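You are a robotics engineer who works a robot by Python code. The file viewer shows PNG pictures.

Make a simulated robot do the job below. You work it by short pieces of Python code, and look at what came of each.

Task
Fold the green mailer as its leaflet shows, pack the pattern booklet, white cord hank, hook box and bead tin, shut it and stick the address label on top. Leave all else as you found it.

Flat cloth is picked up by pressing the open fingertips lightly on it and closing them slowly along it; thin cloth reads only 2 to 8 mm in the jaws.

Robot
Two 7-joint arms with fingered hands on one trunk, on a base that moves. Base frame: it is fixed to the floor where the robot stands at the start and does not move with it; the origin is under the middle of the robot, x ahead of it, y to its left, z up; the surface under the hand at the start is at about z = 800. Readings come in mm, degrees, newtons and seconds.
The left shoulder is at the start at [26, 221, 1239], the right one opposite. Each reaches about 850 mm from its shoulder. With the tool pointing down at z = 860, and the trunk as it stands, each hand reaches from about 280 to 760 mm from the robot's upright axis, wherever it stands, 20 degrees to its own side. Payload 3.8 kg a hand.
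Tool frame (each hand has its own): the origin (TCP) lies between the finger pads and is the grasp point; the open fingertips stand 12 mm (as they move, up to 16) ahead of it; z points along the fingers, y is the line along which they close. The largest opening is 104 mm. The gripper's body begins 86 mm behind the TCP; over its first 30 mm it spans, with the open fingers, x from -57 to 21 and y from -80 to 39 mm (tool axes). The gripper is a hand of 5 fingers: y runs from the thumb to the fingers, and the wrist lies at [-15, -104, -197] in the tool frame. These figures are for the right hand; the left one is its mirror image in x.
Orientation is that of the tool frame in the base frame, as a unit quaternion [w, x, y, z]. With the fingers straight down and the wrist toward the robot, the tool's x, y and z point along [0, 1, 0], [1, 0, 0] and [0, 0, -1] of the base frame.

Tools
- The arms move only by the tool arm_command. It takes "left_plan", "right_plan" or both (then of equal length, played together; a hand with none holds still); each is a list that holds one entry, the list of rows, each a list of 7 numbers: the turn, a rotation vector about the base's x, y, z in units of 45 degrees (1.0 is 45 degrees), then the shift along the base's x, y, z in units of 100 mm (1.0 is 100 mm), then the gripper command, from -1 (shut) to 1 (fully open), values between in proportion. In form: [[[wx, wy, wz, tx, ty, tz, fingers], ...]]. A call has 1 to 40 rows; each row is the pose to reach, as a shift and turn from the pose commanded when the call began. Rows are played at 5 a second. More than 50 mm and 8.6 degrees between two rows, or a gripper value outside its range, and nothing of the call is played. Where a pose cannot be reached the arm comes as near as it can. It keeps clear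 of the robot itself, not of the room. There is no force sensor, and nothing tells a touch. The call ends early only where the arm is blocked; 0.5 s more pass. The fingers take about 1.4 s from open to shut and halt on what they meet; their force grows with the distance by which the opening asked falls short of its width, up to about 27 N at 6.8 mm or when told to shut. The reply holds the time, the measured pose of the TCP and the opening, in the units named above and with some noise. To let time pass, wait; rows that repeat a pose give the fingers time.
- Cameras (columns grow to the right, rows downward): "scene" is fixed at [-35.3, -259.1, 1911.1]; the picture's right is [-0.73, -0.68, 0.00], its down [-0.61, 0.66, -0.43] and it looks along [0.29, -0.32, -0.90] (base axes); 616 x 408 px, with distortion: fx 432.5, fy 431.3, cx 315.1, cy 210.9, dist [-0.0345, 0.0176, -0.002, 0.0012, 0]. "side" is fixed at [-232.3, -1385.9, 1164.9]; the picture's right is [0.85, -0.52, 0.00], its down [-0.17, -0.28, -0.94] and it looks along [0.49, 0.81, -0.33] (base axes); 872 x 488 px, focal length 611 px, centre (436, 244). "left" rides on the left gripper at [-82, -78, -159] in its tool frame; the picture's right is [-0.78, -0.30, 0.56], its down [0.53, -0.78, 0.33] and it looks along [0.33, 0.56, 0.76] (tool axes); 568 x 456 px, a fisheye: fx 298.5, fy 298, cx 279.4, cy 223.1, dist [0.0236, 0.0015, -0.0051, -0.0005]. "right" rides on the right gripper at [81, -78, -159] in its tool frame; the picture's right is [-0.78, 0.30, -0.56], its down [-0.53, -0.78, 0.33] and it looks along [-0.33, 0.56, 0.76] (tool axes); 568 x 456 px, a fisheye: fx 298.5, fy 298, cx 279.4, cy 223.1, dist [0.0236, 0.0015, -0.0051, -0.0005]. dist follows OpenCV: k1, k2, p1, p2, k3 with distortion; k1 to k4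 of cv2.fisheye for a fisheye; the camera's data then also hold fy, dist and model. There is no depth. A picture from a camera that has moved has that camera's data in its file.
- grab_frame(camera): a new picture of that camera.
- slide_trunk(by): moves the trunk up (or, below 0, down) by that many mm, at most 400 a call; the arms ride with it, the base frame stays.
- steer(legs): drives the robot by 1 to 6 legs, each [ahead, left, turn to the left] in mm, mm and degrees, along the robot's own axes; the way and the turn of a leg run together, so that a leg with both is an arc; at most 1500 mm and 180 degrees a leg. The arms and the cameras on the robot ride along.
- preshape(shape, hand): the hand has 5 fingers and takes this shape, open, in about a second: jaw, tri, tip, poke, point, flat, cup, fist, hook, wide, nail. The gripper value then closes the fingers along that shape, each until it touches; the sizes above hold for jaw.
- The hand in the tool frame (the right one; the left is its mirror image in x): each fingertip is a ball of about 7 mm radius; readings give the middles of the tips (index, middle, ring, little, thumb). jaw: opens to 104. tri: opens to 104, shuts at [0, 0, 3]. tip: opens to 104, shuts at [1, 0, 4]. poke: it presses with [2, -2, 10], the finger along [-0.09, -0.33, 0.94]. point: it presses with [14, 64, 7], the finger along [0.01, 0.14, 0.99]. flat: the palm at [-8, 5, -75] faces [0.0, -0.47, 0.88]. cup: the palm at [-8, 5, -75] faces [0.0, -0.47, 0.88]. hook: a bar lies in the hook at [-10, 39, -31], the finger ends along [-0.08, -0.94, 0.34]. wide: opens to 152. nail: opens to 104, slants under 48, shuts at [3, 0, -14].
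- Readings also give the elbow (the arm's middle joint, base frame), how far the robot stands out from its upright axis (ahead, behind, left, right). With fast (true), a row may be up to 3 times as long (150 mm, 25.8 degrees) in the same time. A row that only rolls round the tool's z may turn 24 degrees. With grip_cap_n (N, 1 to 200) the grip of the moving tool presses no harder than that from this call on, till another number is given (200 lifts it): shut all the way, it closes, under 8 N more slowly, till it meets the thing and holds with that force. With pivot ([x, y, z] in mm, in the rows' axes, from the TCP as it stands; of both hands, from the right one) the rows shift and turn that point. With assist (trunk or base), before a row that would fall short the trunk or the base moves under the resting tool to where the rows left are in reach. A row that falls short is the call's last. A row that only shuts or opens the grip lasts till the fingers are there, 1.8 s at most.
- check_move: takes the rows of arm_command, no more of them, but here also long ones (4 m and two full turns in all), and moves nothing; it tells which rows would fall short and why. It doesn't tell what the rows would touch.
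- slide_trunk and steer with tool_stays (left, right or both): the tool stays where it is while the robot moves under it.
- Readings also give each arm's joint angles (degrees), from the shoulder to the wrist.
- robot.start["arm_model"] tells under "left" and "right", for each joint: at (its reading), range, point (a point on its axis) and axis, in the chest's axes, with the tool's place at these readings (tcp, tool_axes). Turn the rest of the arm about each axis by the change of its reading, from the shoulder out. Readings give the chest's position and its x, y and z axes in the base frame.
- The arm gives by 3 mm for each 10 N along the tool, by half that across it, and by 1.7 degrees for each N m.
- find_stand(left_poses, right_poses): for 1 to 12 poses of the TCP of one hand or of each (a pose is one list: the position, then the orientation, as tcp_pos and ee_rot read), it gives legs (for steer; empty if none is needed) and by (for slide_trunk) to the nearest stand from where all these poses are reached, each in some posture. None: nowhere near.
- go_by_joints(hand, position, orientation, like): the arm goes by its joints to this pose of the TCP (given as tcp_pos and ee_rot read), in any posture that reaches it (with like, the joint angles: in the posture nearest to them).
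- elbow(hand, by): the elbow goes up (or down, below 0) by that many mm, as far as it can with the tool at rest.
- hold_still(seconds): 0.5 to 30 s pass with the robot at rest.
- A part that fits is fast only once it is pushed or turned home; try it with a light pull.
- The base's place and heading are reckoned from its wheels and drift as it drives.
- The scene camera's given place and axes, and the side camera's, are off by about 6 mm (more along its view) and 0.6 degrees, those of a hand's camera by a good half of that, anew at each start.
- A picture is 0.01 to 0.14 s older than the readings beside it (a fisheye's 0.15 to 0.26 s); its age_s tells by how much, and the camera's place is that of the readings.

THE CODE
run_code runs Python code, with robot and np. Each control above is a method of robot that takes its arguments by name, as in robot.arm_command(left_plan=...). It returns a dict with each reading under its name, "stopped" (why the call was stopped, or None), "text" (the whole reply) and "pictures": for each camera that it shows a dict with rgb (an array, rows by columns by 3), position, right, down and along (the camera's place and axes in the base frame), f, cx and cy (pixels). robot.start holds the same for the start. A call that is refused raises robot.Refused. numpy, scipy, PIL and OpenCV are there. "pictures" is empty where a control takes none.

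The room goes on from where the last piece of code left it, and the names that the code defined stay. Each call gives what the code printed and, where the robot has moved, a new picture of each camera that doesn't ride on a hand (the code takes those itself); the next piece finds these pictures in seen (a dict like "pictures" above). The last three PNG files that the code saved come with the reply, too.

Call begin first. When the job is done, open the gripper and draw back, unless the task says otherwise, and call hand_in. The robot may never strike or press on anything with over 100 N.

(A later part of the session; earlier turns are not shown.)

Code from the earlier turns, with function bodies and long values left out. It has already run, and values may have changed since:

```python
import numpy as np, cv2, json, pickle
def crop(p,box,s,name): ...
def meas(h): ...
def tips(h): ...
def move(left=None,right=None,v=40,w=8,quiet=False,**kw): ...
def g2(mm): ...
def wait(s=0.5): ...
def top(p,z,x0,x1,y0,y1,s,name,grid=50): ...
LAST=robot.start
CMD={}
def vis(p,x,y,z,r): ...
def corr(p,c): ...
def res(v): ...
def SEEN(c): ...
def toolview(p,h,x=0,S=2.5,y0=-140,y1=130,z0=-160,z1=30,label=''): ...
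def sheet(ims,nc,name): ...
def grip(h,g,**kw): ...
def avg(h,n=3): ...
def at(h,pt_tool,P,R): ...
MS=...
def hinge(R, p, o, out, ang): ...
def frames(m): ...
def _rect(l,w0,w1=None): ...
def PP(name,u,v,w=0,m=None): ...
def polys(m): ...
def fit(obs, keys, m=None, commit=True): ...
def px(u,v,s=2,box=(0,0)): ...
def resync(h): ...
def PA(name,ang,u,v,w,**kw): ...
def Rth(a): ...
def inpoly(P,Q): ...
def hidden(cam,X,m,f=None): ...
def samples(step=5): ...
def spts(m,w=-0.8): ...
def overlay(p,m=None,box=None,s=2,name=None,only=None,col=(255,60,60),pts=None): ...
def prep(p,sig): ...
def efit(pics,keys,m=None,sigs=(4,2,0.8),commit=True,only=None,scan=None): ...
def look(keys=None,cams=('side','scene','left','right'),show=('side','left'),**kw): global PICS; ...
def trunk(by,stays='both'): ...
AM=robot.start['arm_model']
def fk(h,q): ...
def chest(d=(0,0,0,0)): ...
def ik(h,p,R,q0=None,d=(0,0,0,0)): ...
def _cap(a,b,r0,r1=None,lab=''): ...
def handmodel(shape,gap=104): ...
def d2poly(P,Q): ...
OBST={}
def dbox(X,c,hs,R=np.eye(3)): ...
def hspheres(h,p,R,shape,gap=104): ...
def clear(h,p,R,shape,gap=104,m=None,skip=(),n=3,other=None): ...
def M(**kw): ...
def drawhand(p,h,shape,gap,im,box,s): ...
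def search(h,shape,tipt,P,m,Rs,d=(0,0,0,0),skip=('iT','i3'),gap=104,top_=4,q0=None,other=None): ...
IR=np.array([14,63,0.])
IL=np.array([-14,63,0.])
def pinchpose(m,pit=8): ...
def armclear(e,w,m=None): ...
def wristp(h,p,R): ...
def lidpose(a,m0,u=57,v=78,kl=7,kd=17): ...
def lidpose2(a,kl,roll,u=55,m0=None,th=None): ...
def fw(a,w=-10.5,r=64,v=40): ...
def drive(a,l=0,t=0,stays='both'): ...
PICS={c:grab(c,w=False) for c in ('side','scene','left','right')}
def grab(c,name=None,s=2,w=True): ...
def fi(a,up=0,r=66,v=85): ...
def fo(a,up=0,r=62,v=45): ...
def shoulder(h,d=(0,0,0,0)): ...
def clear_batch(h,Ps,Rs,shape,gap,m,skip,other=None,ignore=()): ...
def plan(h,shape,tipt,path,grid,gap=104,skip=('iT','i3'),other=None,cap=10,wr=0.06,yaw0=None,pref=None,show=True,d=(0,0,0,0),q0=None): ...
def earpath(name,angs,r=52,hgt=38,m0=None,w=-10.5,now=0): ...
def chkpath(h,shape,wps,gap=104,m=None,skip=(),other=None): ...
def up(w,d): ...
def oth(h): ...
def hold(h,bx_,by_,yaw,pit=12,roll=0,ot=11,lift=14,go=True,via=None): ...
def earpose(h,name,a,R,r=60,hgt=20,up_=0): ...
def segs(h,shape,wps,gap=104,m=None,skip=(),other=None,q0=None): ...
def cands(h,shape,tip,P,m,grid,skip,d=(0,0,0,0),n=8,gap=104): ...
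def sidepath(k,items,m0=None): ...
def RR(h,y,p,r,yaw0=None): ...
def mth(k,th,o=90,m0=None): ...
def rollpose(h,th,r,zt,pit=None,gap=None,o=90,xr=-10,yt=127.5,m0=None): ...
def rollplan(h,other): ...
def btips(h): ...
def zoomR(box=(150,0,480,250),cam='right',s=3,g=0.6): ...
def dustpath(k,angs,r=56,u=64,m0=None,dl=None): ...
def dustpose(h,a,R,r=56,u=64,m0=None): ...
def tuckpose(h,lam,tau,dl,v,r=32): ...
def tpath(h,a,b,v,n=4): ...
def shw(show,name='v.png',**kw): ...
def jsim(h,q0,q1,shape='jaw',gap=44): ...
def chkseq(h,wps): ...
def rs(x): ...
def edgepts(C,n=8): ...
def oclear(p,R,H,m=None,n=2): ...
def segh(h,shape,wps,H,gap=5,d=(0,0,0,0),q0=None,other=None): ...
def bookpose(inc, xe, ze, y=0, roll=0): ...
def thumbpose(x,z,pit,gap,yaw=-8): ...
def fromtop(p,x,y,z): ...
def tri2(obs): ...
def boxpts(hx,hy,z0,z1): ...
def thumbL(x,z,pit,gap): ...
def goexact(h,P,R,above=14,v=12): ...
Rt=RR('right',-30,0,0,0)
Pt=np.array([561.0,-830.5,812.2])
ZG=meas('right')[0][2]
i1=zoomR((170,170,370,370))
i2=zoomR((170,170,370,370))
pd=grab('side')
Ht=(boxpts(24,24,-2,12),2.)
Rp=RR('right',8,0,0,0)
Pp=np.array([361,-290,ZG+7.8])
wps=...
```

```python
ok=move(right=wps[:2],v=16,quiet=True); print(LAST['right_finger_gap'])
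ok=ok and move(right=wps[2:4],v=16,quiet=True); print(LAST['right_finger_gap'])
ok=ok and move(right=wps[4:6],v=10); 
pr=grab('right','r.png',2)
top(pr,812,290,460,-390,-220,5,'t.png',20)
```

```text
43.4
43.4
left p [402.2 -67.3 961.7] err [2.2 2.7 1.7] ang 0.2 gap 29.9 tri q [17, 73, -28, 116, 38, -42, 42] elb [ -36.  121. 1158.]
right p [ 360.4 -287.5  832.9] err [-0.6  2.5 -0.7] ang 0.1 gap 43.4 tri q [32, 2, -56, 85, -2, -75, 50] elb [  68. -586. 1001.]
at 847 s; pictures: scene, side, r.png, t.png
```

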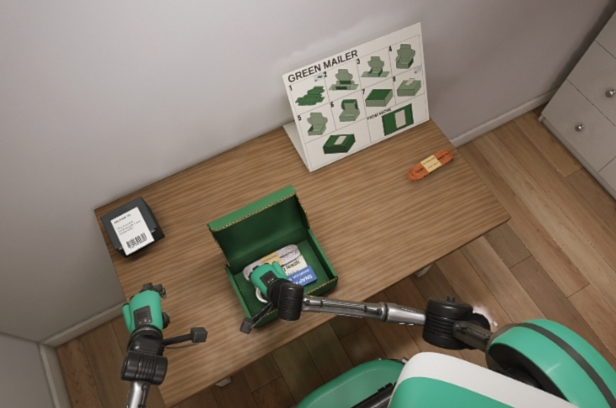

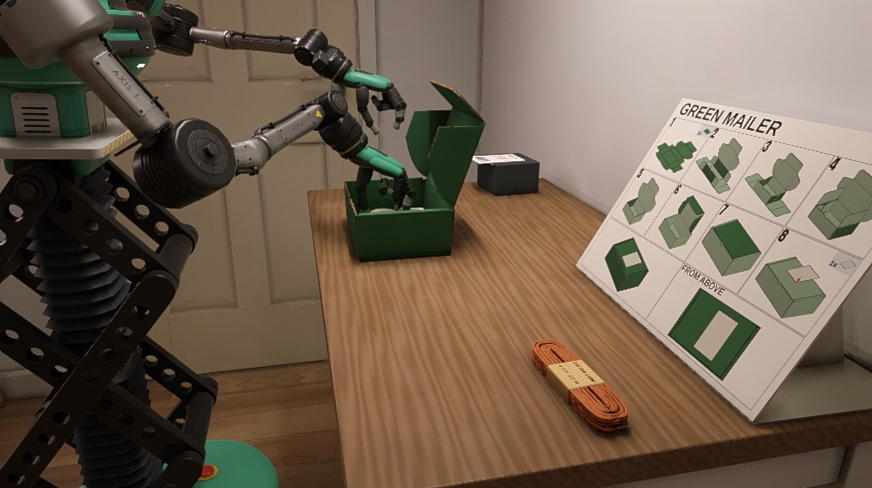

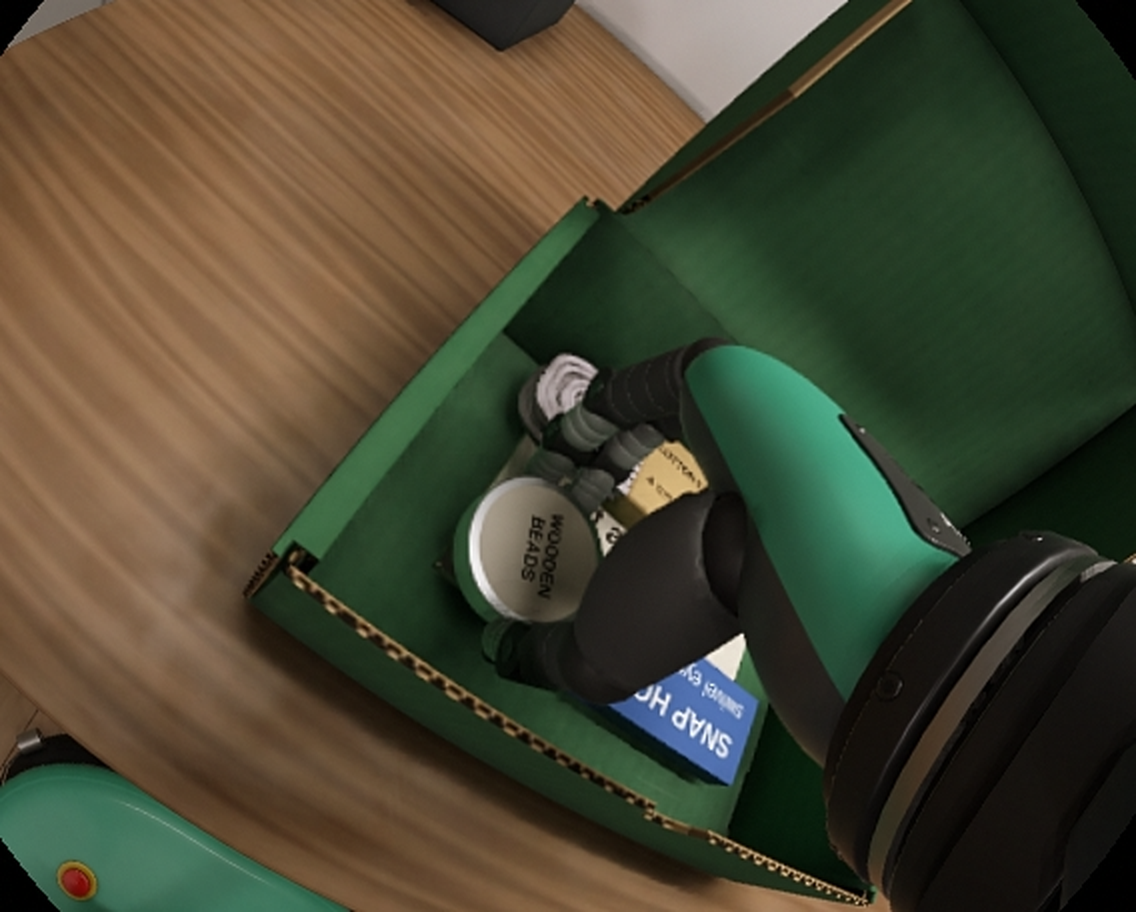

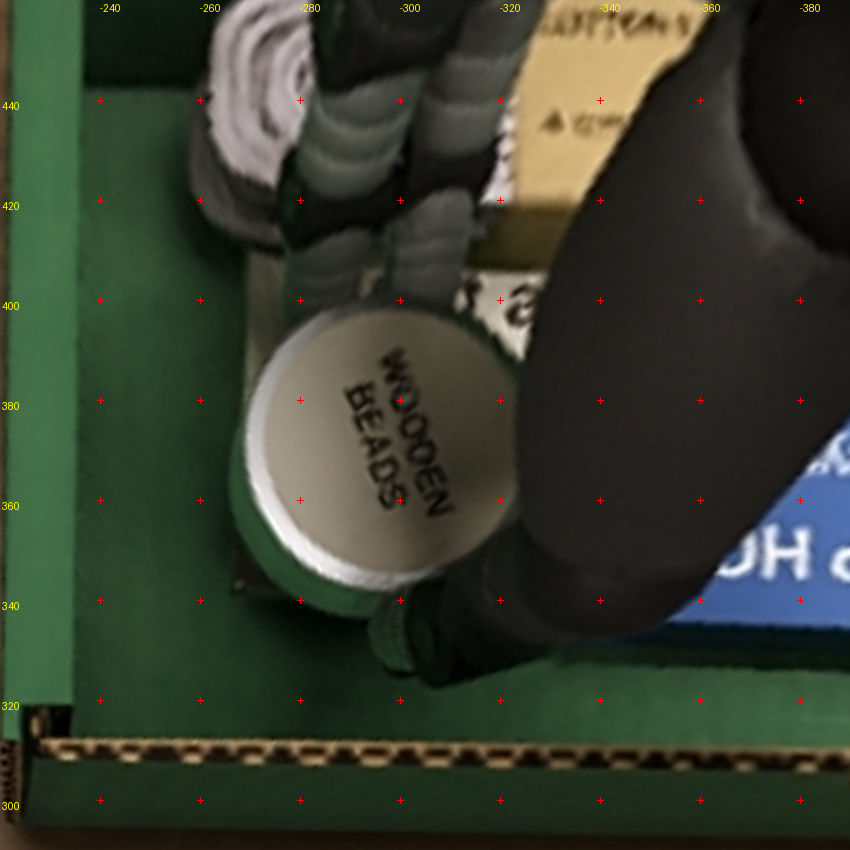

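```python
e=meas('right')[0]-CMD['right'][0]
for z in (826,822,819.8):
    move(right=[((361,-290,z-e[2]),Rp)],v=4,quiet=True); wait(0.5); print(z,meas('right')[0].round(1),LAST['right_finger_gap'],tips('right')[[0,1,4],2].round(1))
i1=zoomR((150,130,400,380))
grip('right',g2(59)); wait(0.5); print(LAST['right_finger_gap'],meas('right')[0].round(1))
i2=zoomR((150,130,400,380)); sheet([i1,i2],2,'c.png')
```

```text
826 [ 361.1 -287.7  829.7] 43.4 [825.6 826.5 826.2]
822 [ 361.1 -286.8  829.2] 43.3 [825.5 826.4 825.2]
819.8 [ 362.1 -286.2  828.5] 43.1 [825.  825.8 824.6]
60.7 [ 359.7 -286.6  826.5]
at 853 s; pictures: scene, side, c.png
```

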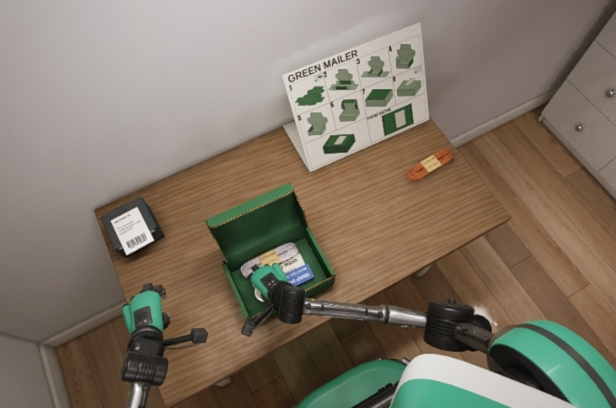

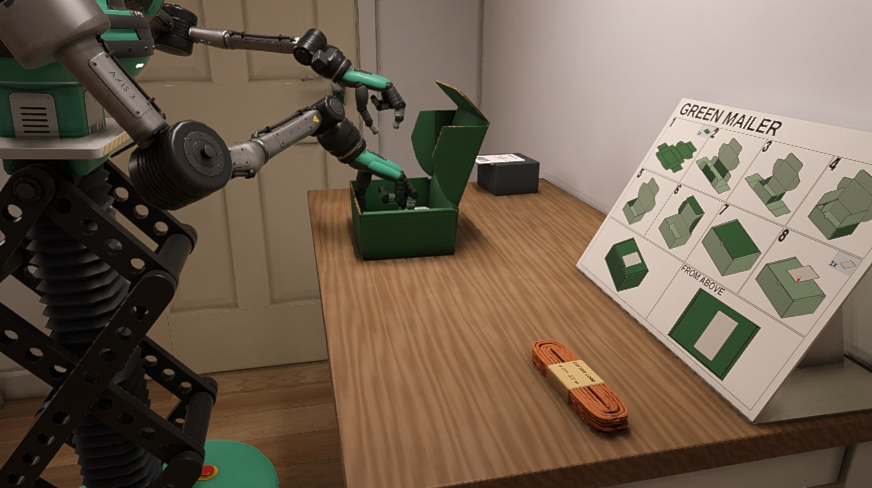

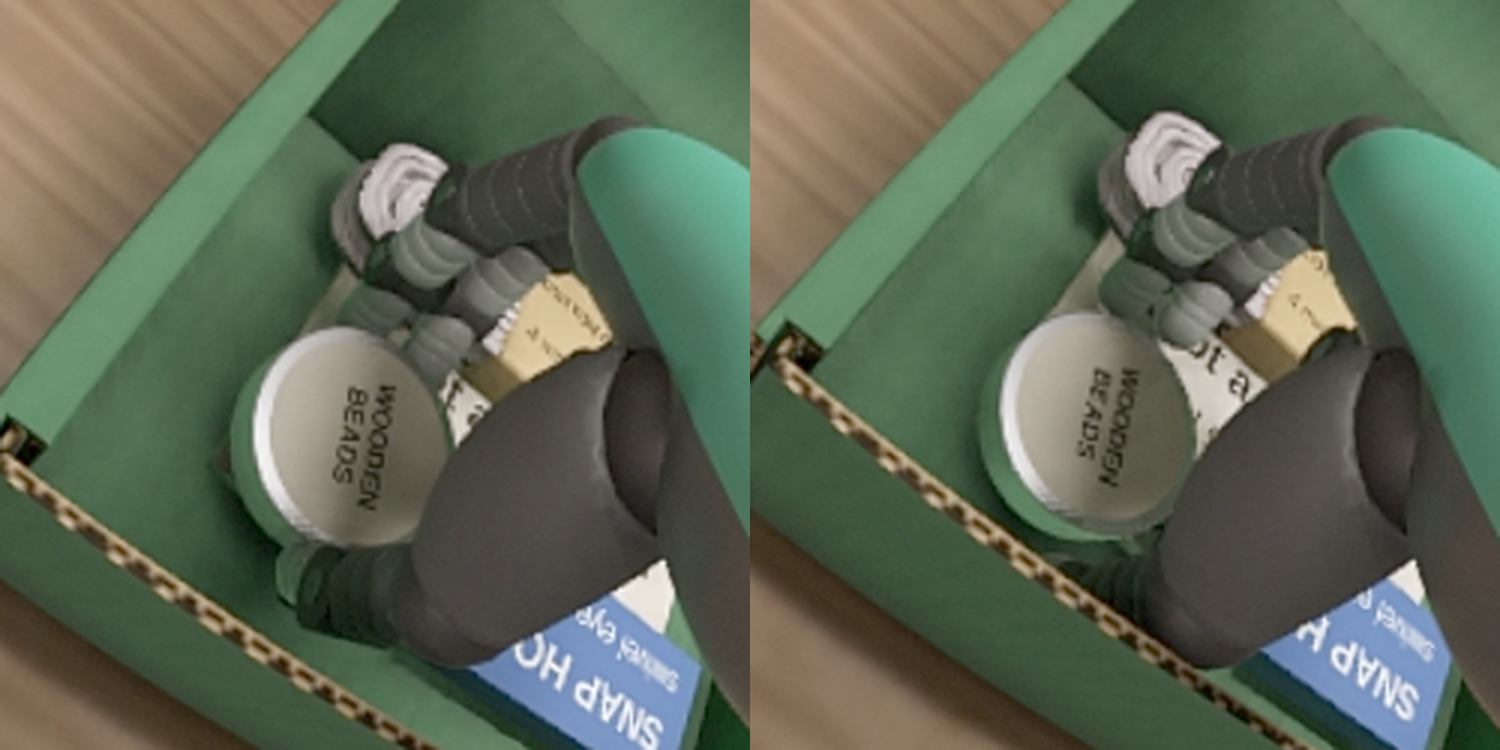

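```python
move(right=[((362,-290,846),Rp)],v=6,quiet=True); wait(0.4)
move(right=[((366,-290,852),Rp,g2(40))],v=4,quiet=True); wait(0.4)
move(right=[((366,-290,885),Rp)],v=10); 
look(['x','y','yaw','lid','tuck','dL','dR'],cams=('side','scene','left','right'),show=('side','right'),scan={'x':range(372,400,3)})
```

```text
Traceback (most recent call last):
  File "code195", line 1, in <module>
    move(right=[((362,-290,846),Rp)],v=6,quiet=True); wait(0.4)
                                                      ~~~~^^^^^
Refused: 0.4 is not a number from 0.5 to 30
at 855 s; pictures: scene, side
```

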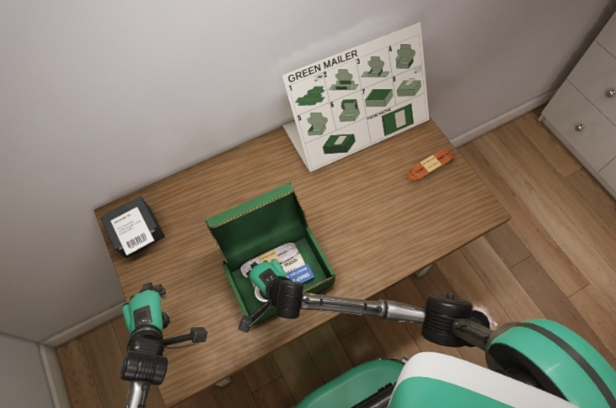

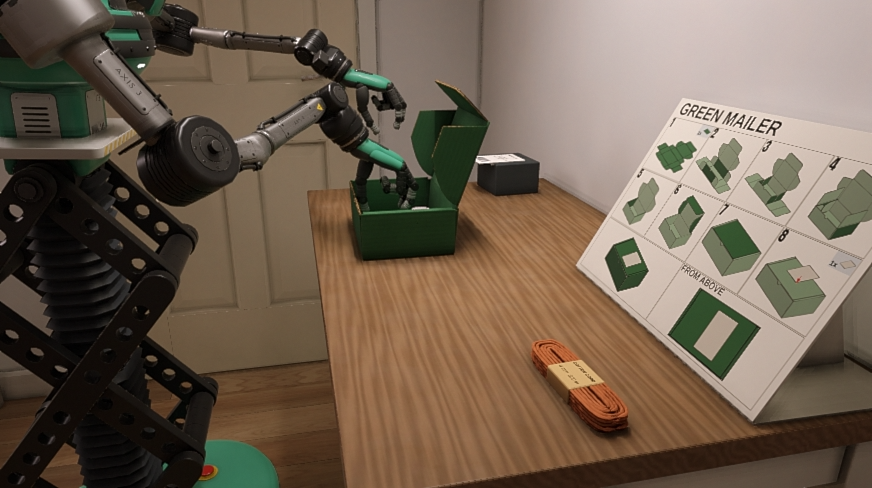

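```python
move(right=[((366,-290,852),Rp,g2(40))],v=4,quiet=True); wait(0.5)
move(right=[((366,-295,900),Rp)],v=10); 
look(['x','y','yaw','lid','tuck','dL','dR'],cams=('side','scene','left','right'),show=('side','right'),scan={'x':range(372,400,3)})
```

```text
left p [401.8 -66.3 961.9] err [1.8 3.7 1.9] ang 0.2 gap 29.9 tri q [17, 73, -28, 116, 38, -42, 42] elb [ -36.  121. 1158.]
right p [ 365.7 -294.5  899.3] err [-0.3  0.5 -0.7] ang 0.1 gap 39.8 tri q [36, 3, -54, 93, 2, -84, 47] elb [  84. -587. 1014.]
fit {'x': 387.5, 'y': -337.7, 'yaw': -2.5, 'lid': -18.5, 'tuck': 66.3, 'dL': 93.1, 'dR': 94.6} score 658.3
at 858 s; pictures: scene, side, v.png
```

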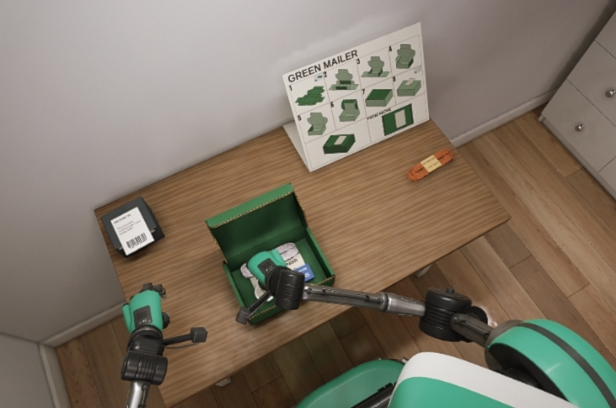

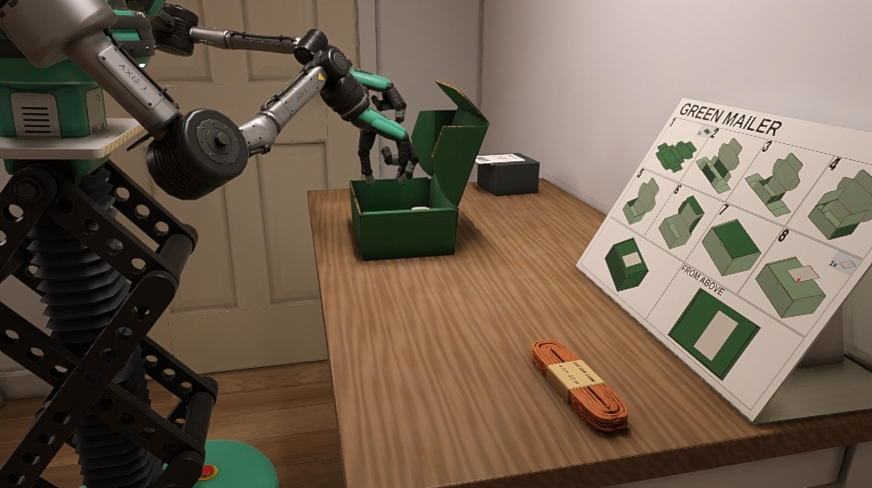

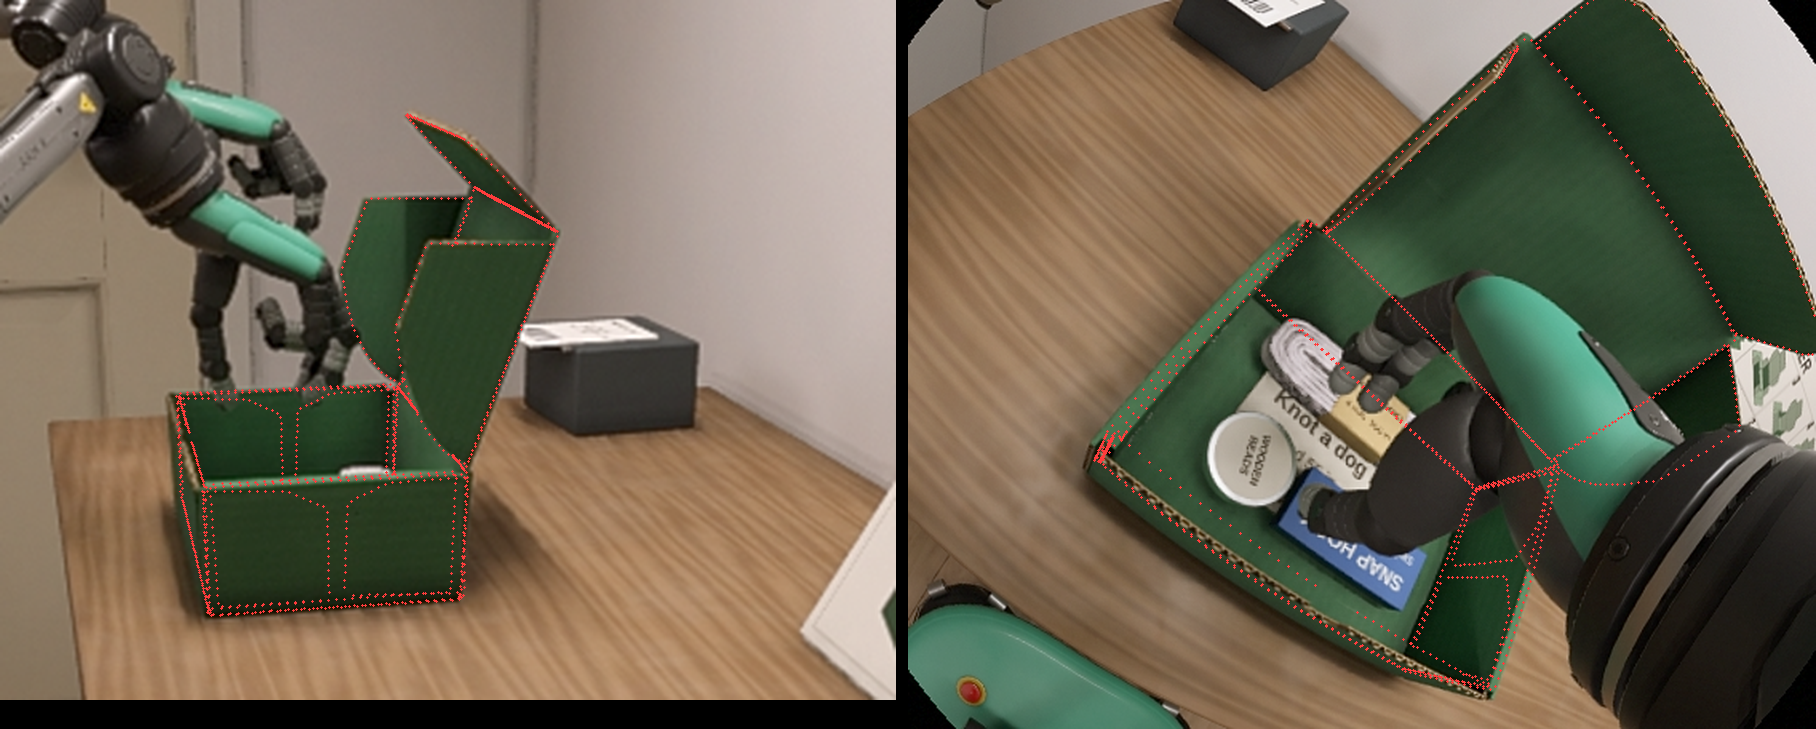

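```python
top(PICS['right'],818,290,480,-470,-210,4,'t.png',20)
look(['F','Bk','x','lid'],cams=('side','scene','left','right'),show=('side','right'))
print(MS)
```

```text
fit {'F': 83.8, 'Bk': 89.3, 'x': 388.2, 'lid': -20.8} score 662.6
{'x': 388.16722785025456, 'y': -337.72599245093994, 'z': 803.3, 'yaw': -2.4628821319201886, 'pitch': 0, 'roll': 0, 'F': 83.7884332772647, 'Bk': 89.30295243203734, 'lid': -20.83889194947721, 'tuck': 66.31745406154047, 'eFL': 90, 'eFR': 90, 'eBL': 90, 'eBR': 90, 'oL': 90, 'oR': 90, 'sL': 90, 'sR': 90, 'iL': 90, 'iR': 90, 'dL': 93.11885416034285, 'dR': 94.64260898992639}
at 858 s; pictures: scene, side, t.png, v.png
```

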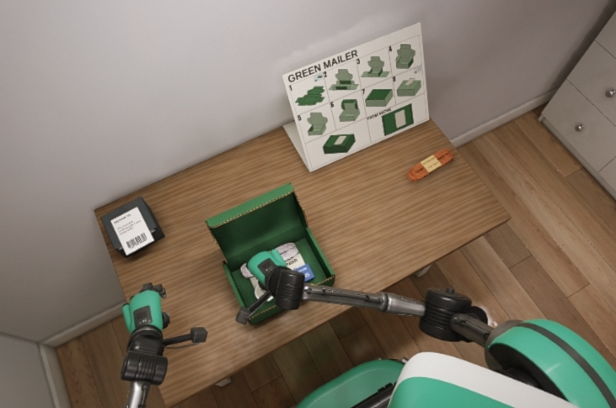

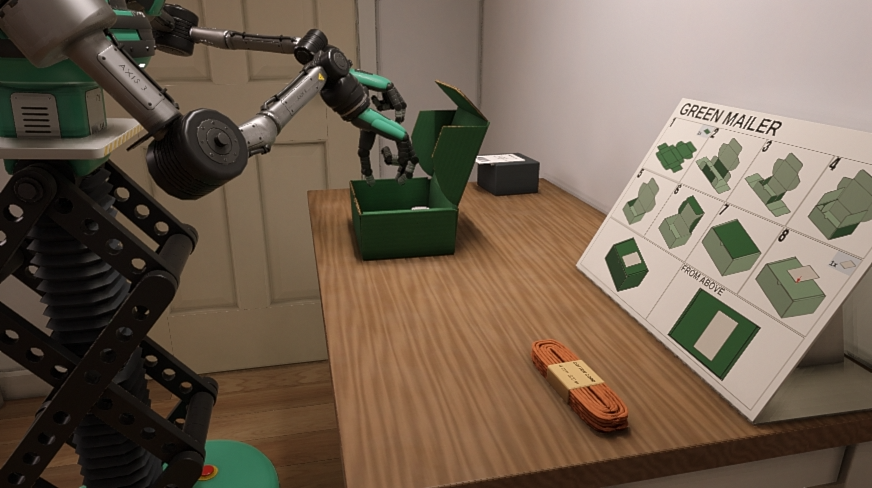

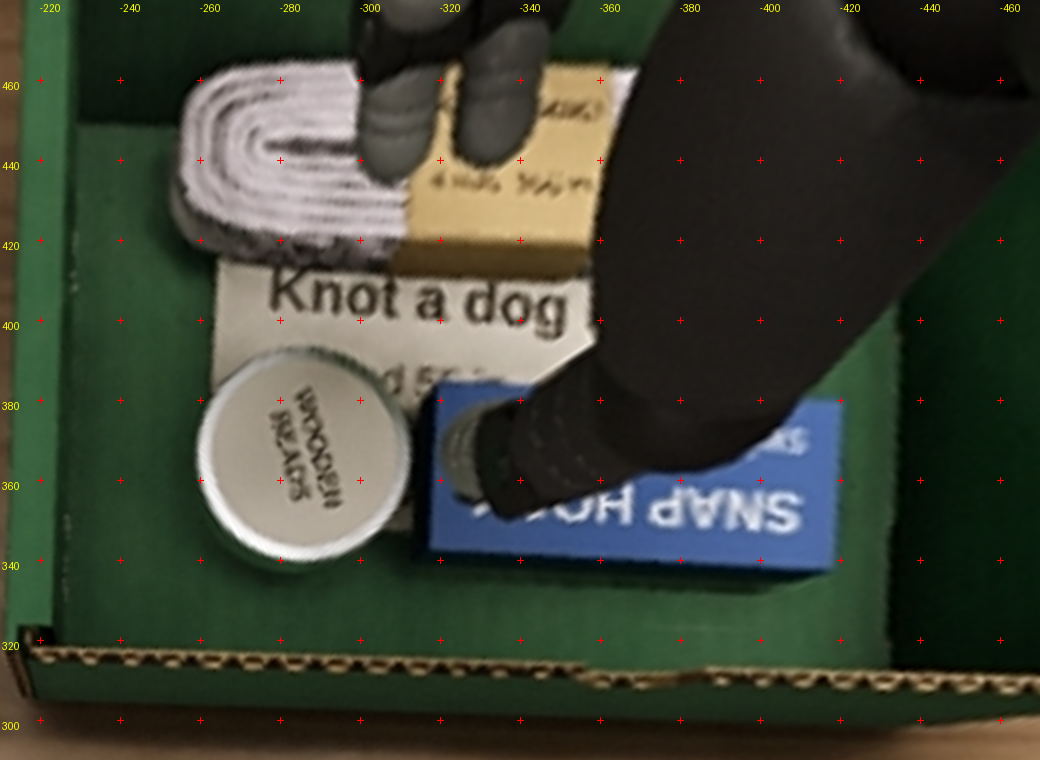

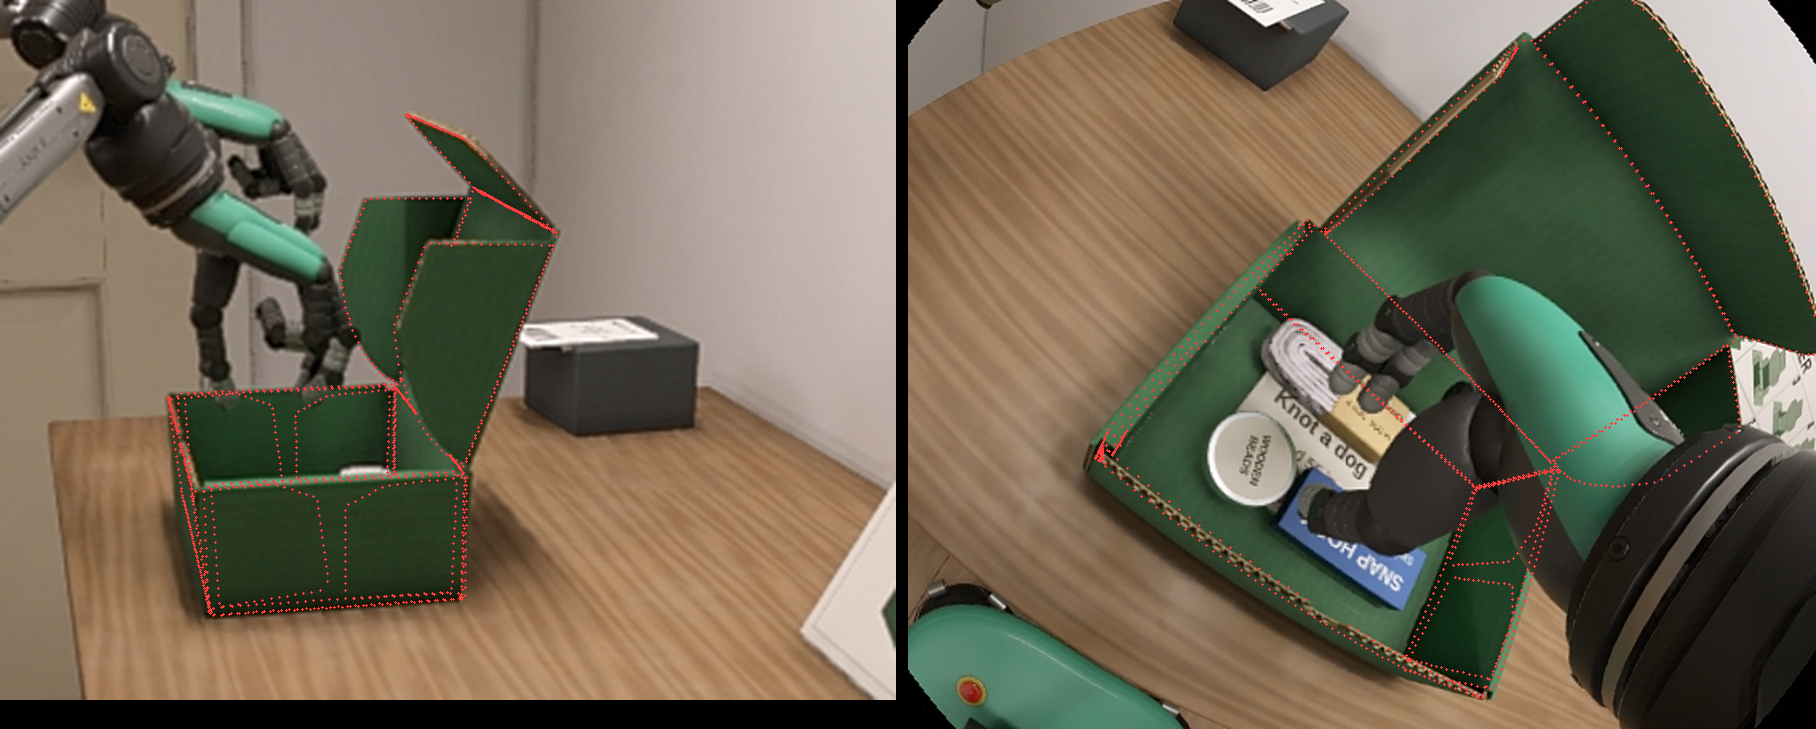

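```python
MS['F']=86.5; MS['Bk']=88.7; MS['lid']=-20
print(AM['right']['range'])
JT=np.array([-2.5,58.5,3.5])   # between index and middle tips, jaw open
def poseA(lid,r,tau,pit,yaw=0,v=0,off=0):
    m=M(lid=lid,tuck=tau); P=PP('tuck',r,v,-3.2-7-off,m); R=RR('right',yaw,pit,0); return (at('right',JT,P,R),R),m,P
for dz in (0,100):
  for pit in (10,25):
    q=None
    for lid in (-20,0,20,40,55):
        w,m,P=poseA(lid,19-7*np.radians(lid+20),66 if lid<-15 else 71,pit,8)
        q,e,pts=ik('right',*w,q,(0,0,0,dz)); print(dz,pit,lid,P.round(),q.round().astype(int).tolist(),round(e),clear('right',*w,'jaw',104,m,skip=('iT','mT','rT','i3','m3','r3'),n=2))
```

```text
[[-66.0, 170.0], [-23.0, 147.0], [-147.0, 147.0], [2.0, 144.0], [-164.0, 164.0], [-115.0, 115.0], [-172.0, 172.0]]
0 10 -20 [ 513. -343. 1039.] [48, 5, -44, 94, 6, -87, 40] 0 [(12.5, 'tuck', 'i2'), (28.5, 'lid', 'm2')]
0 10 0 [ 457. -341. 1043.] [44, 7, -46, 107, 4, -94, 43] 0 [(17.0, 'tuck', 'i2'), (23.6, 'lid', 'm2')]
0 10 20 [ 404. -338. 1030.] [38, 9, -50, 116, 0, -98, 47] 0 [(17.6, 'tuck', 'm2'), (19.2, 'lid', 'm2')]
0 10 40 [ 359. -336. 1001.] [32, 12, -56, 123, -5, -99, 51] 0 [(14.9, 'lid', 'm2'), (15.0, 'tuck', 'm2')]
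0 10 55 [ 333. -335.  970.] [28, 15, -60, 125, -9, -97, 54] 0 [(12.1, 'lid', 'm2'), (12.2, 'tuck', 'm2')]
0 25 -20 [ 513. -343. 1039.] [41, 11, -50, 101, -8, -74, 48] 0 [(1.9, 'tuck', 'l1'), (29.3, 'lid', 'm2')]
0 25 0 [ 457. -341. 1043.] [36, 13, -52, 112, -12, -81, 50] 0 [(15.0, 'tuck', 'i2'), (25.3, 'lid', 'm2')]
0 25 20 [ 404. -338. 1030.] [31, 15, -56, 121, -17, -85, 52] 0 [(17.8, 'tuck', 'm2'), (21.3, 'lid', 'm2')]
0 25 40 [ 359. -336. 1001.] [25, 18, -62, 125, -24, -86, 57] 0 [(16.8, 'tuck', 'm2'), (17.3, 'lid', 'm2')]
0 25 55 [ 333. -335.  970.] [21, 20, -66, 125, -29, -84, 61] 0 [(14.6, 'lid', 'm2'), (14.7, 'tuck', 'm2')]
100 10 -20 [ 513. -343. 1039.] [41, 7, -49, 89, 1, -74, 45] 0 [(12.5, 'tuck', 'i2'), (28.5, 'lid', 'm2')]
100 10 0 [ 457. -341. 1043.] [35, 11, -51, 101, -2, -81, 48] 0 [(17.0, 'tuck', 'i2'), (23.6, 'lid', 'm2')]
100 10 20 [ 404. -338. 1030.] [29, 13, -54, 110, -7, -84, 51] 0 [(17.6, 'tuck', 'm2'), (19.2, 'lid', 'm2')]
100 10 40 [ 359. -336. 1001.] [23, 16, -59, 115, -12, -84, 56] 0 [(14.9, 'lid', 'm2'), (15.0, 'tuck', 'm2')]
100 10 55 [ 333. -335.  970.] [19, 18, -62, 115, -17, -81, 59] 0 [(12.1, 'lid', 'm2'), (12.2, 'tuck', 'm2')]
100 25 -20 [ 513. -343. 1039.] [35, 12, -54, 92, -16, -61, 57] 0 [(1.9, 'tuck', 'l1'), (29.3, 'lid', 'm2')]
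100 25 0 [ 457. -341. 1043.] [29, 15, -56, 104, -20, -68, 58] 0 [(15.0, 'tuck', 'i2'), (25.3, 'lid', 'm2')]
100 25 20 [ 404. -338. 1030.] [23, 18, -59, 111, -26, -71, 61] 0 [(17.8, 'tuck', 'm2'), (21.3, 'lid', 'm2')]
100 25 40 [ 359. -336. 1001.] [17, 20, -64, 113, -33, -72, 66] 0 [(16.8, 'tuck', 'm2'), (17.3, 'lid', 'm2')]
100 25 55 [ 333. -335.  970.] [14, 21, -67, 112, -39, -70, 71] 0 [(14.6, 'lid', 'm2'), (14.7, 'tuck', 'm2')]
at 858 s; pictures: none, as the robot has not moved
```

```python
print(IL,IR)
TT=np.array([0,-59.5,2.])
def poseL(lid,r,v,yaw,pit,roll=0,off=0):
    m=M(lid=lid,tuck=100); P=PP('lid',r,v,-3.2-7-off,m); R=RR('left',yaw,pit,roll); return (at('left',IL,P,R),R),m,P
def poseT(lid,r,tau,pit,v=0,yaw=0,off=0):
    m=M(lid=lid,tuck=tau); P=PP('tuck',r,v,-3.2-7.5-off,m); R=RR('right',yaw,pit,0); return (at('right',TT,P,R),R),m,P
print(PP('lid',50,50,0,M(lid=55)),PP('tuck',50,50,0,M(lid=55)))
wr,m,P=poseA(55,10,71,10,0)
wt,mt,Pt_=poseT(58,50,104,20)
for dz in (0,60):
 for yaw,pit in ((45,10),(60,10),(75,10),(60,25),(75,25),(90,25)):
  for v in (-60,60):
    w,m,P=poseL(55,50,v,yaw,pit)
    if P[1]<MS['y']: continue
    q,e,pts=ik('left',*w,None,(0,0,0,dz)); print(dz,yaw,pit,v,P.round(),q.round().astype(int).tolist(),round(e),clear('left',*w,'point',104,m,skip=('iT','i3'),n=2,other=('right',*wr,'jaw',104)),clear('left',*w,'point',104,m,skip=('iT','i3'),n=2,other=('right',*wt,'jaw',104)))
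for pit in (10,20,30,40):
  for lid,tau in ((55,70),(55,104),(62,105),(68,103)):
    w,m,P=poseT(lid,50,tau,pit); q,e,pts=ik('right',*w,None,(0,0,0,60)); print(pit,lid,tau,P.round(),q.round().astype(int).tolist(),round(e),clear('right',*w,'jaw',104,m,skip=('tT',),n=3), PP('tuck',74,0,-3.2,m).round(1), PP('F',78,0,0,m).round(1))
```

```text
[-14.  63.   0.] [14. 63.  0.]
[ 427.31441086 -289.36355785  908.29102   ] [ 305.69098863 -284.13230371  942.08722992]
0 45 10 60 [ 434. -280.  917.] [32, 49, -41, 101, 68, -48, -17] 0 [(-9.4, 'lid', 't3'), (-8.9, 'dL', 't2')] [(-9.4, 'lid', 't3'), (-8.9, 'dL', 't2')]
0 60 10 60 [ 434. -280.  917.] [36, 42, -35, 88, 82, -59, -45] 0 [(-6.3, 'dL', 't2'), (-6.2, 'lid', 't2')] [(-6.3, 'dL', 't2'), (-6.2, 'lid', 't2')]
0 75 10 60 [ 434. -280.  917.] [45, 35, -38, 72, 91, -71, -66] 0 [(3.8, 'dL', 't3'), (3.8, 'lid', 't3')] [(3.8, 'dL', 't3'), (3.8, 'lid', 't3')]
0 60 25 60 [ 434. -280.  917.] [24, 37, -23, 84, 93, -54, -64] 0 [(-8.8, 'dL', 't3'), (-8.5, 'lid', 't3')] [(-8.8, 'dL', 't3'), (-8.5, 'lid', 't3')]
0 75 25 60 [ 434. -280.  917.] [40, 34, -34, 65, 106, -68, -82] 0 [(-5.0, 'lid', 't3'), (-4.9, 'dL', 't3')] [(-5.0, 'lid', 't3'), (-4.9, 'dL', 't3')]
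0 90 25 60 [ 434. -280.  917.] [55, 17, -22, 33, 89, -91, -100] 0 [(2.6, 'dL', 't3'), (2.7, 'lid', 't3')] [(2.6, 'dL', 't3'), (2.7, 'lid', 't3')]
60 45 10 60 [ 434. -280.  917.] [30, 46, -43, 94, 68, -41, -23] 0 [(-9.4, 'lid', 't3'), (-8.9, 'dL', 't2')] [(-9.4, 'lid', 't3'), (-8.9, 'dL', 't2')]
60 60 10 60 [ 434. -280.  917.] [33, 38, -37, 81, 83, -55, -53] 0 [(-6.3, 'dL', 't2'), (-6.2, 'lid', 't2')] [(-6.3, 'dL', 't2'), (-6.2, 'lid', 't2')]
60 75 10 60 [ 434. -280.  917.] [47, 35, -49, 64, 98, -63, -74] 0 [(3.8, 'dL', 't3'), (3.8, 'lid', 't3')] [(3.8, 'dL', 't3'), (3.8, 'lid', 't3')]
60 60 25 60 [ 434. -280.  917.] [34, 43, -48, 75, 117, -41, -80] 0 [(-8.8, 'dL', 't3'), (-8.5, 'lid', 't3')] [(-8.8, 'dL', 't3'), (-8.5, 'lid', 't3')]
60 75 25 60 [ 434. -280.  917.] [44, 32, -45, 52, 117, -64, -94] 0 [(-5.0, 'lid', 't3'), (-4.9, 'dL', 't3')] [(-5.0, 'lid', 't3'), (-4.9, 'dL', 't3')]
60 90 25 60 [ 434. -280.  917.] [63, 15, -61, 11, 126, -83, -116] 9 [(2.6, 'dL', 't3'), (2.7, 'lid', 't3')] [(2.6, 'dL', 't3'), (2.7, 'lid', 't3')]
10 55 70 [ 299. -334.  948.] [29, 9, -56, 103, -13, -85, 58] 0 [(5.3, 'tuck', 't3'), (32.0, 'lid', 'iT'), (67.9, 'F', 't3')] [ 283.6 -333.2  928.8] [ 308.6 -334.3  879.7]
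10 55 104 [ 319. -335.  926.] [30, 9, -56, 97, -13, -80, 59] 0 [(1.2, 'tuck', 't3'), (8.6, 'lid', 't2'), (46.8, 'F', 't3')] [ 316.5 -334.6  900.6] [ 308.6 -334.3  879.7]
10 62 105 [ 315. -335.  907.] [29, 9, -57, 95, -14, -78, 61] 0 [(0.1, 'tuck', 't3'), (1.8, 'lid', 't2'), (28.2, 'F', 't3')] [ 316.3 -334.6  881.8] [ 308.6 -334.3  879.7]
10 68 103 [ 311. -334.  892.] [28, 9, -57, 94, -15, -76, 62] 0 [(-1.6, 'lid', 't2'), (-1.6, 'tuck', 't2'), (13.3, 'F', 't3')] [ 314.4 -334.6  866.6] [ 308.6 -334.3  879.7]
20 55 70 [ 299. -334.  948.] [27, 12, -61, 107, -23, -82, 64] 0 [(6.2, 'tuck', 't3'), (36.7, 'lid', 't2'), (68.1, 'F', 't3')] [ 283.6 -333.2  928.8] [ 308.6 -334.3  879.7]
20 55 104 [ 319. -335.  926.] [28, 11, -60, 101, -24, -77, 65] 0 [(2.5, 'tuck', 't3'), (16.7, 'lid', 't2'), (46.6, 'F', 't3')] [ 316.5 -334.6  900.6] [ 308.6 -334.3  879.7]
20 62 105 [ 315. -335.  907.] [27, 12, -61, 99, -25, -75, 68] 0 [(1.5, 'tuck', 't3'), (10.3, 'lid', 't2'), (28.0, 'F', 't3')] [ 316.3 -334.6  881.8] [ 308.6 -334.3  879.7]
20 68 103 [ 311. -334.  892.] [26, 12, -62, 97, -26, -74, 69] 0 [(1.0, 'tuck', 't3'), (6.9, 'lid', 't2'), (13.2, 'F', 't3')] [ 314.4 -334.6  866.6] [ 308.6 -334.3  879.7]
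30 55 70 [ 299. -334.  948.] [27, 15, -67, 108, -34, -80, 72] 0 [(6.8, 'tuck', 't3'), (39.7, 'lid', 't3'), (68.2, 'F', 't3')] [ 283.6 -333.2  928.8] [ 308.6 -334.3  879.7]
30 55 104 [ 319. -335.  926.] [27, 14, -65, 102, -35, -75, 73] 0 [(3.8, 'tuck', 't3'), (23.8, 'lid', 't2'), (46.3, 'F', 't3')] [ 316.5 -334.6  900.6] [ 308.6 -334.3  879.7]
30 62 105 [ 315. -335.  907.] [26, 14, -67, 100, -37, -74, 76] 0 [(2.8, 'tuck', 't3'), (18.2, 'lid', 't2'), (27.6, 'F', 't3')] [ 316.3 -334.6  881.8] [ 308.6 -334.3  879.7]
30 68 103 [ 311. -334.  892.] [26, 14, -68, 98, -38, -73, 78] 0 [(2.3, 'tuck', 't3'), (12.8, 'F', 't3'), (15.3, 'lid', 't2')] [ 314.4 -334.6  866.6] [ 308.6 -334.3  879.7]
40 55 70 [ 299. -334.  948.] [28, 17, -73, 108, -46, -80, 79] 0 [(7.3, 'tuck', 't3'), (41.2, 'lid', 't3'), (68.0, 'F', 't3')] [ 283.6 -333.2  928.8] [ 308.6 -334.3  879.7]
40 55 104 [ 319. -335.  926.] [28, 16, -72, 102, -46, -76, 82] 0 [(4.9, 'tuck', 't3'), (30.0, 'lid', 't2'), (45.7, 'F', 't3')] [ 316.5 -334.6  900.6] [ 308.6 -334.3  879.7]
40 62 105 [ 315. -335.  907.] [28, 16, -74, 100, -48, -76, 85] 0 [(4.0, 'tuck', 't3'), (25.2, 'lid', 't2'), (27.1, 'F', 't3')] [ 316.3 -334.6  881.8] [ 308.6 -334.3  879.7]
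40 68 103 [ 311. -334.  892.] [28, 16, -75, 97, -49, -75, 88] 0 [(3.5, 'tuck', 't3'), (12.4, 'F', 't3'), (22.4, 'lid', 't2')] [ 314.4 -334.6  866.6] [ 308.6 -334.3  879.7]
at 858 s; pictures: none, as the robot has not moved
```

```python
ITL=np.array([-6,58,3.])
def poseL(lid,r,v,yaw,pit,roll=0,off=0):
    m=M(lid=lid,tuck=100); P=PP('lid',r,v,-3.2-7-off,m); R=RR('left',yaw,pit,roll); return (at('left',ITL,P,R),R),m,P
wt,mt,Pt_=poseT(58,50,104,30,v=-20)
print(Pt_)
wr,m,P=poseA(55,10,71,10,0,v=-20); print(P)
for dz in (0,60):
 for yaw,pit,roll in ((50,0,0),(60,0,0),(60,10,0),(70,0,0),(70,10,0),(60,10,10),(60,10,-10)):
  for v in (50,):
    w,m,P=poseL(55,50,v,yaw,pit,roll)
    q,e,pts=ik('left',*w,None,(0,0,0,dz)); print(dz,yaw,pit,roll,P.round(),q.round().astype(int).tolist(),round(e),clear('left',*w,'tip',104,m,skip=('iT','i3'),n=3),[c for c in clear('left',*w,'tip',104,m,n=40,other=('right',*wr,'jaw',104)) if c[1][:2]=='o:'],[c for c in clear('left',*w,'tip',104,m,n=40,other=('right',*wt,'jaw',104)) if c[1][:2]=='o:'])
```

```text
[ 315.58300953 -354.6224992   917.876391  ]
[ 332.03178756 -355.32999235  969.86346006]
0 50 0 0 [ 433. -290.  917.] [41, 42, -44, 97, 66, -63, -17] 0 [(15.2, 'lid', 'i2'), (15.4, 'dL', 't2'), (25.6, 'tuck', 't1')] [(78.8, 'o:cam', 'cam')] [(40.4, 'o:cam', 'cam')]
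0 60 0 0 [ 433. -290.  917.] [45, 40, -44, 90, 74, -66, -33] 0 [(14.7, 'lid', 'i2'), (21.1, 'dL', 'm2'), (42.3, 'tuck', 't1')] [(96.0, 'o:i2', 'i1')] [(47.4, 'o:iT', 'i1')]
0 60 10 0 [ 433. -290.  917.] [36, 41, -36, 91, 80, -59, -42] 0 [(11.4, 'dL', 'm2'), (11.5, 'lid', 'm2'), (29.7, 'oL', 'tT')] [(97.9, 'o:i2', 'i1')] [(53.9, 'o:iT', 'i1')]
0 70 0 0 [ 433. -290.  917.] [47, 36, -42, 82, 79, -72, -47] 0 [(14.2, 'lid', 'i2'), (26.6, 'dL', 'm2'), (48.4, 'oL', 'tT')] [(97.3, 'o:i2', 'i1')] [(47.5, 'o:iT', 'i1')]
0 70 10 0 [ 433. -290.  917.] [40, 36, -34, 81, 85, -68, -56] 0 [(14.0, 'lid', 'i2'), (17.7, 'dL', 'm2'), (36.6, 'sL', 'tT')] [(99.5, 'o:i3', 'i1')] [(54.8, 'o:iT', 'i1')]
0 60 10 10 [ 433. -290.  917.] [38, 36, -33, 81, 85, -68, -45] 0 [(12.6, 'dL', 'm2'), (12.7, 'lid', 'm2'), (29.1, 'sL', 'tT')] [(106.7, 'o:i3', 'i1')] [(58.7, 'o:iT', 'i2')]
0 60 10 -10 [ 433. -290.  917.] [34, 46, -41, 99, 71, -49, -36] 0 [(9.6, 'dL', 'm2'), (9.6, 'lid', 'm2'), (28.7, 'tuck', 't1')] [(87.3, 'o:i2', 'i1')] [(40.7, 'o:cam', 'cam')]
60 50 0 0 [ 433. -290.  917.] [38, 40, -46, 91, 64, -57, -22] 0 [(15.2, 'lid', 'i2'), (15.4, 'dL', 't2'), (25.6, 'tuck', 't1')] [(78.8, 'o:cam', 'cam')] [(40.4, 'o:cam', 'cam')]
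60 60 0 0 [ 433. -290.  917.] [39, 36, -42, 84, 71, -62, -39] 0 [(14.7, 'lid', 'i2'), (21.1, 'dL', 'm2'), (42.3, 'tuck', 't1')] [(96.0, 'o:i2', 'i1')] [(47.4, 'o:iT', 'i1')]
60 60 10 0 [ 433. -290.  917.] [33, 38, -39, 83, 80, -54, -49] 0 [(11.4, 'dL', 'm2'), (11.5, 'lid', 'm2'), (29.7, 'oL', 'tT')] [(97.9, 'o:i2', 'i1')] [(53.9, 'o:iT', 'i1')]
60 70 0 0 [ 433. -290.  917.] [44, 34, -45, 75, 78, -66, -53] 0 [(14.2, 'lid', 'i2'), (26.6, 'dL', 'm2'), (48.4, 'oL', 'tT')] [(97.3, 'o:i2', 'i1')] [(47.5, 'o:iT', 'i1')]
60 70 10 0 [ 433. -290.  917.] [38, 33, -37, 73, 86, -63, -64] 0 [(14.0, 'lid', 'i2'), (17.7, 'dL', 'm2'), (36.6, 'sL', 'tT')] [(99.5, 'o:i3', 'i1')] [(54.8, 'o:iT', 'i1')]
60 60 10 10 [ 433. -290.  917.] [38, 35, -40, 73, 90, -61, -53] 0 [(12.6, 'dL', 'm2'), (12.7, 'lid', 'm2'), (29.1, 'sL', 'tT')] [(106.7, 'o:i3', 'i1')] [(58.7, 'o:iT', 'i2')]
60 60 10 -10 [ 433. -290.  917.] [31, 43, -43, 92, 71, -43, -43] 0 [(9.6, 'dL', 'm2'), (9.6, 'lid', 'm2'), (28.7, 'tuck', 't1')] [(87.3, 'o:i2', 'i1')] [(40.7, 'o:cam', 'cam')]
at 858 s; pictures: none, as the robot has not moved
```

```python
VR=-15
w0,m0,P0=poseA(-20,19,66,10,0,v=VR)
R10=w0[1]
wpsR=[((350,-320,925),Rp),((320,-345,985),R10),((330,-352,1110),R10),(np.r_[w0[0][:2],1110],R10),up(w0,[0,0,18])]
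segs('right','jaw',wpsR[:2],gap=40)
c0=CMD['right']; CMD['right']=wpsR[1]; segs('right','jaw',wpsR[2:],gap=104); CMD['right']=c0
RL=RR('left',62,0,0)
wl=(at('left',ITL,[433,-165,945],RL),RL)
segs('left','tip',[wl],gap=104,other=oth('left'))
print(chkseq('left',[wl])); print(chkseq('right',wpsR))
```

```text
[350, -320, 925] (26.7, 'F', 'tT') [34, 7, -52, 102, 3, -90, 45] e0 (193.3, 'tuck')
  [320, -345, 985] (42.1, 'F', 'tT') [32, 9, -55, 117, -10, -101, 54] e0 (200.8, 'table')
  [330, -352, 1110] (71.6, 'tuck', 'm2') [34, -12, -39, 119, -22, -113, 29] e0 (209.4, 'table')
  [455, -353, 1110] (36.4, 'tuck', 'mT') [47, -14, -28, 93, -15, -98, 28] e0 (205.2, 'F')
  [455, -353, 1050] (12.9, 'tuck', 'iT') [40, -11, -31, 93, -15, -91, 31] e0 (184.1, 'tuck')
  [413, -110, 948] (48.0, 'o:cam', 'cam') [43, 51, -35, 84, 87, -73, -50] e0 (233.1, 'tuck')
every row is in reach
left fingertips at the last pose, as now bent (base frame): [[356.0, -254.0, 945.0], [374.0, -251.0, 945.0], [386.0, -221.0, 1004.0], [398.0, -218.0, 1011.0], [359.0, -208.0, 946.0]]
every row is in reach
right fingertips at the last pose, as now bent (base frame): [[353.0, -476.0, 1050.0], [346.0, -493.0, 1050.0], [300.0, -493.0, 1103.0], [294.0, -502.0, 1109.0], [299.0, -465.0, 1041.0]]
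at 858 s; pictures: scene, side
```

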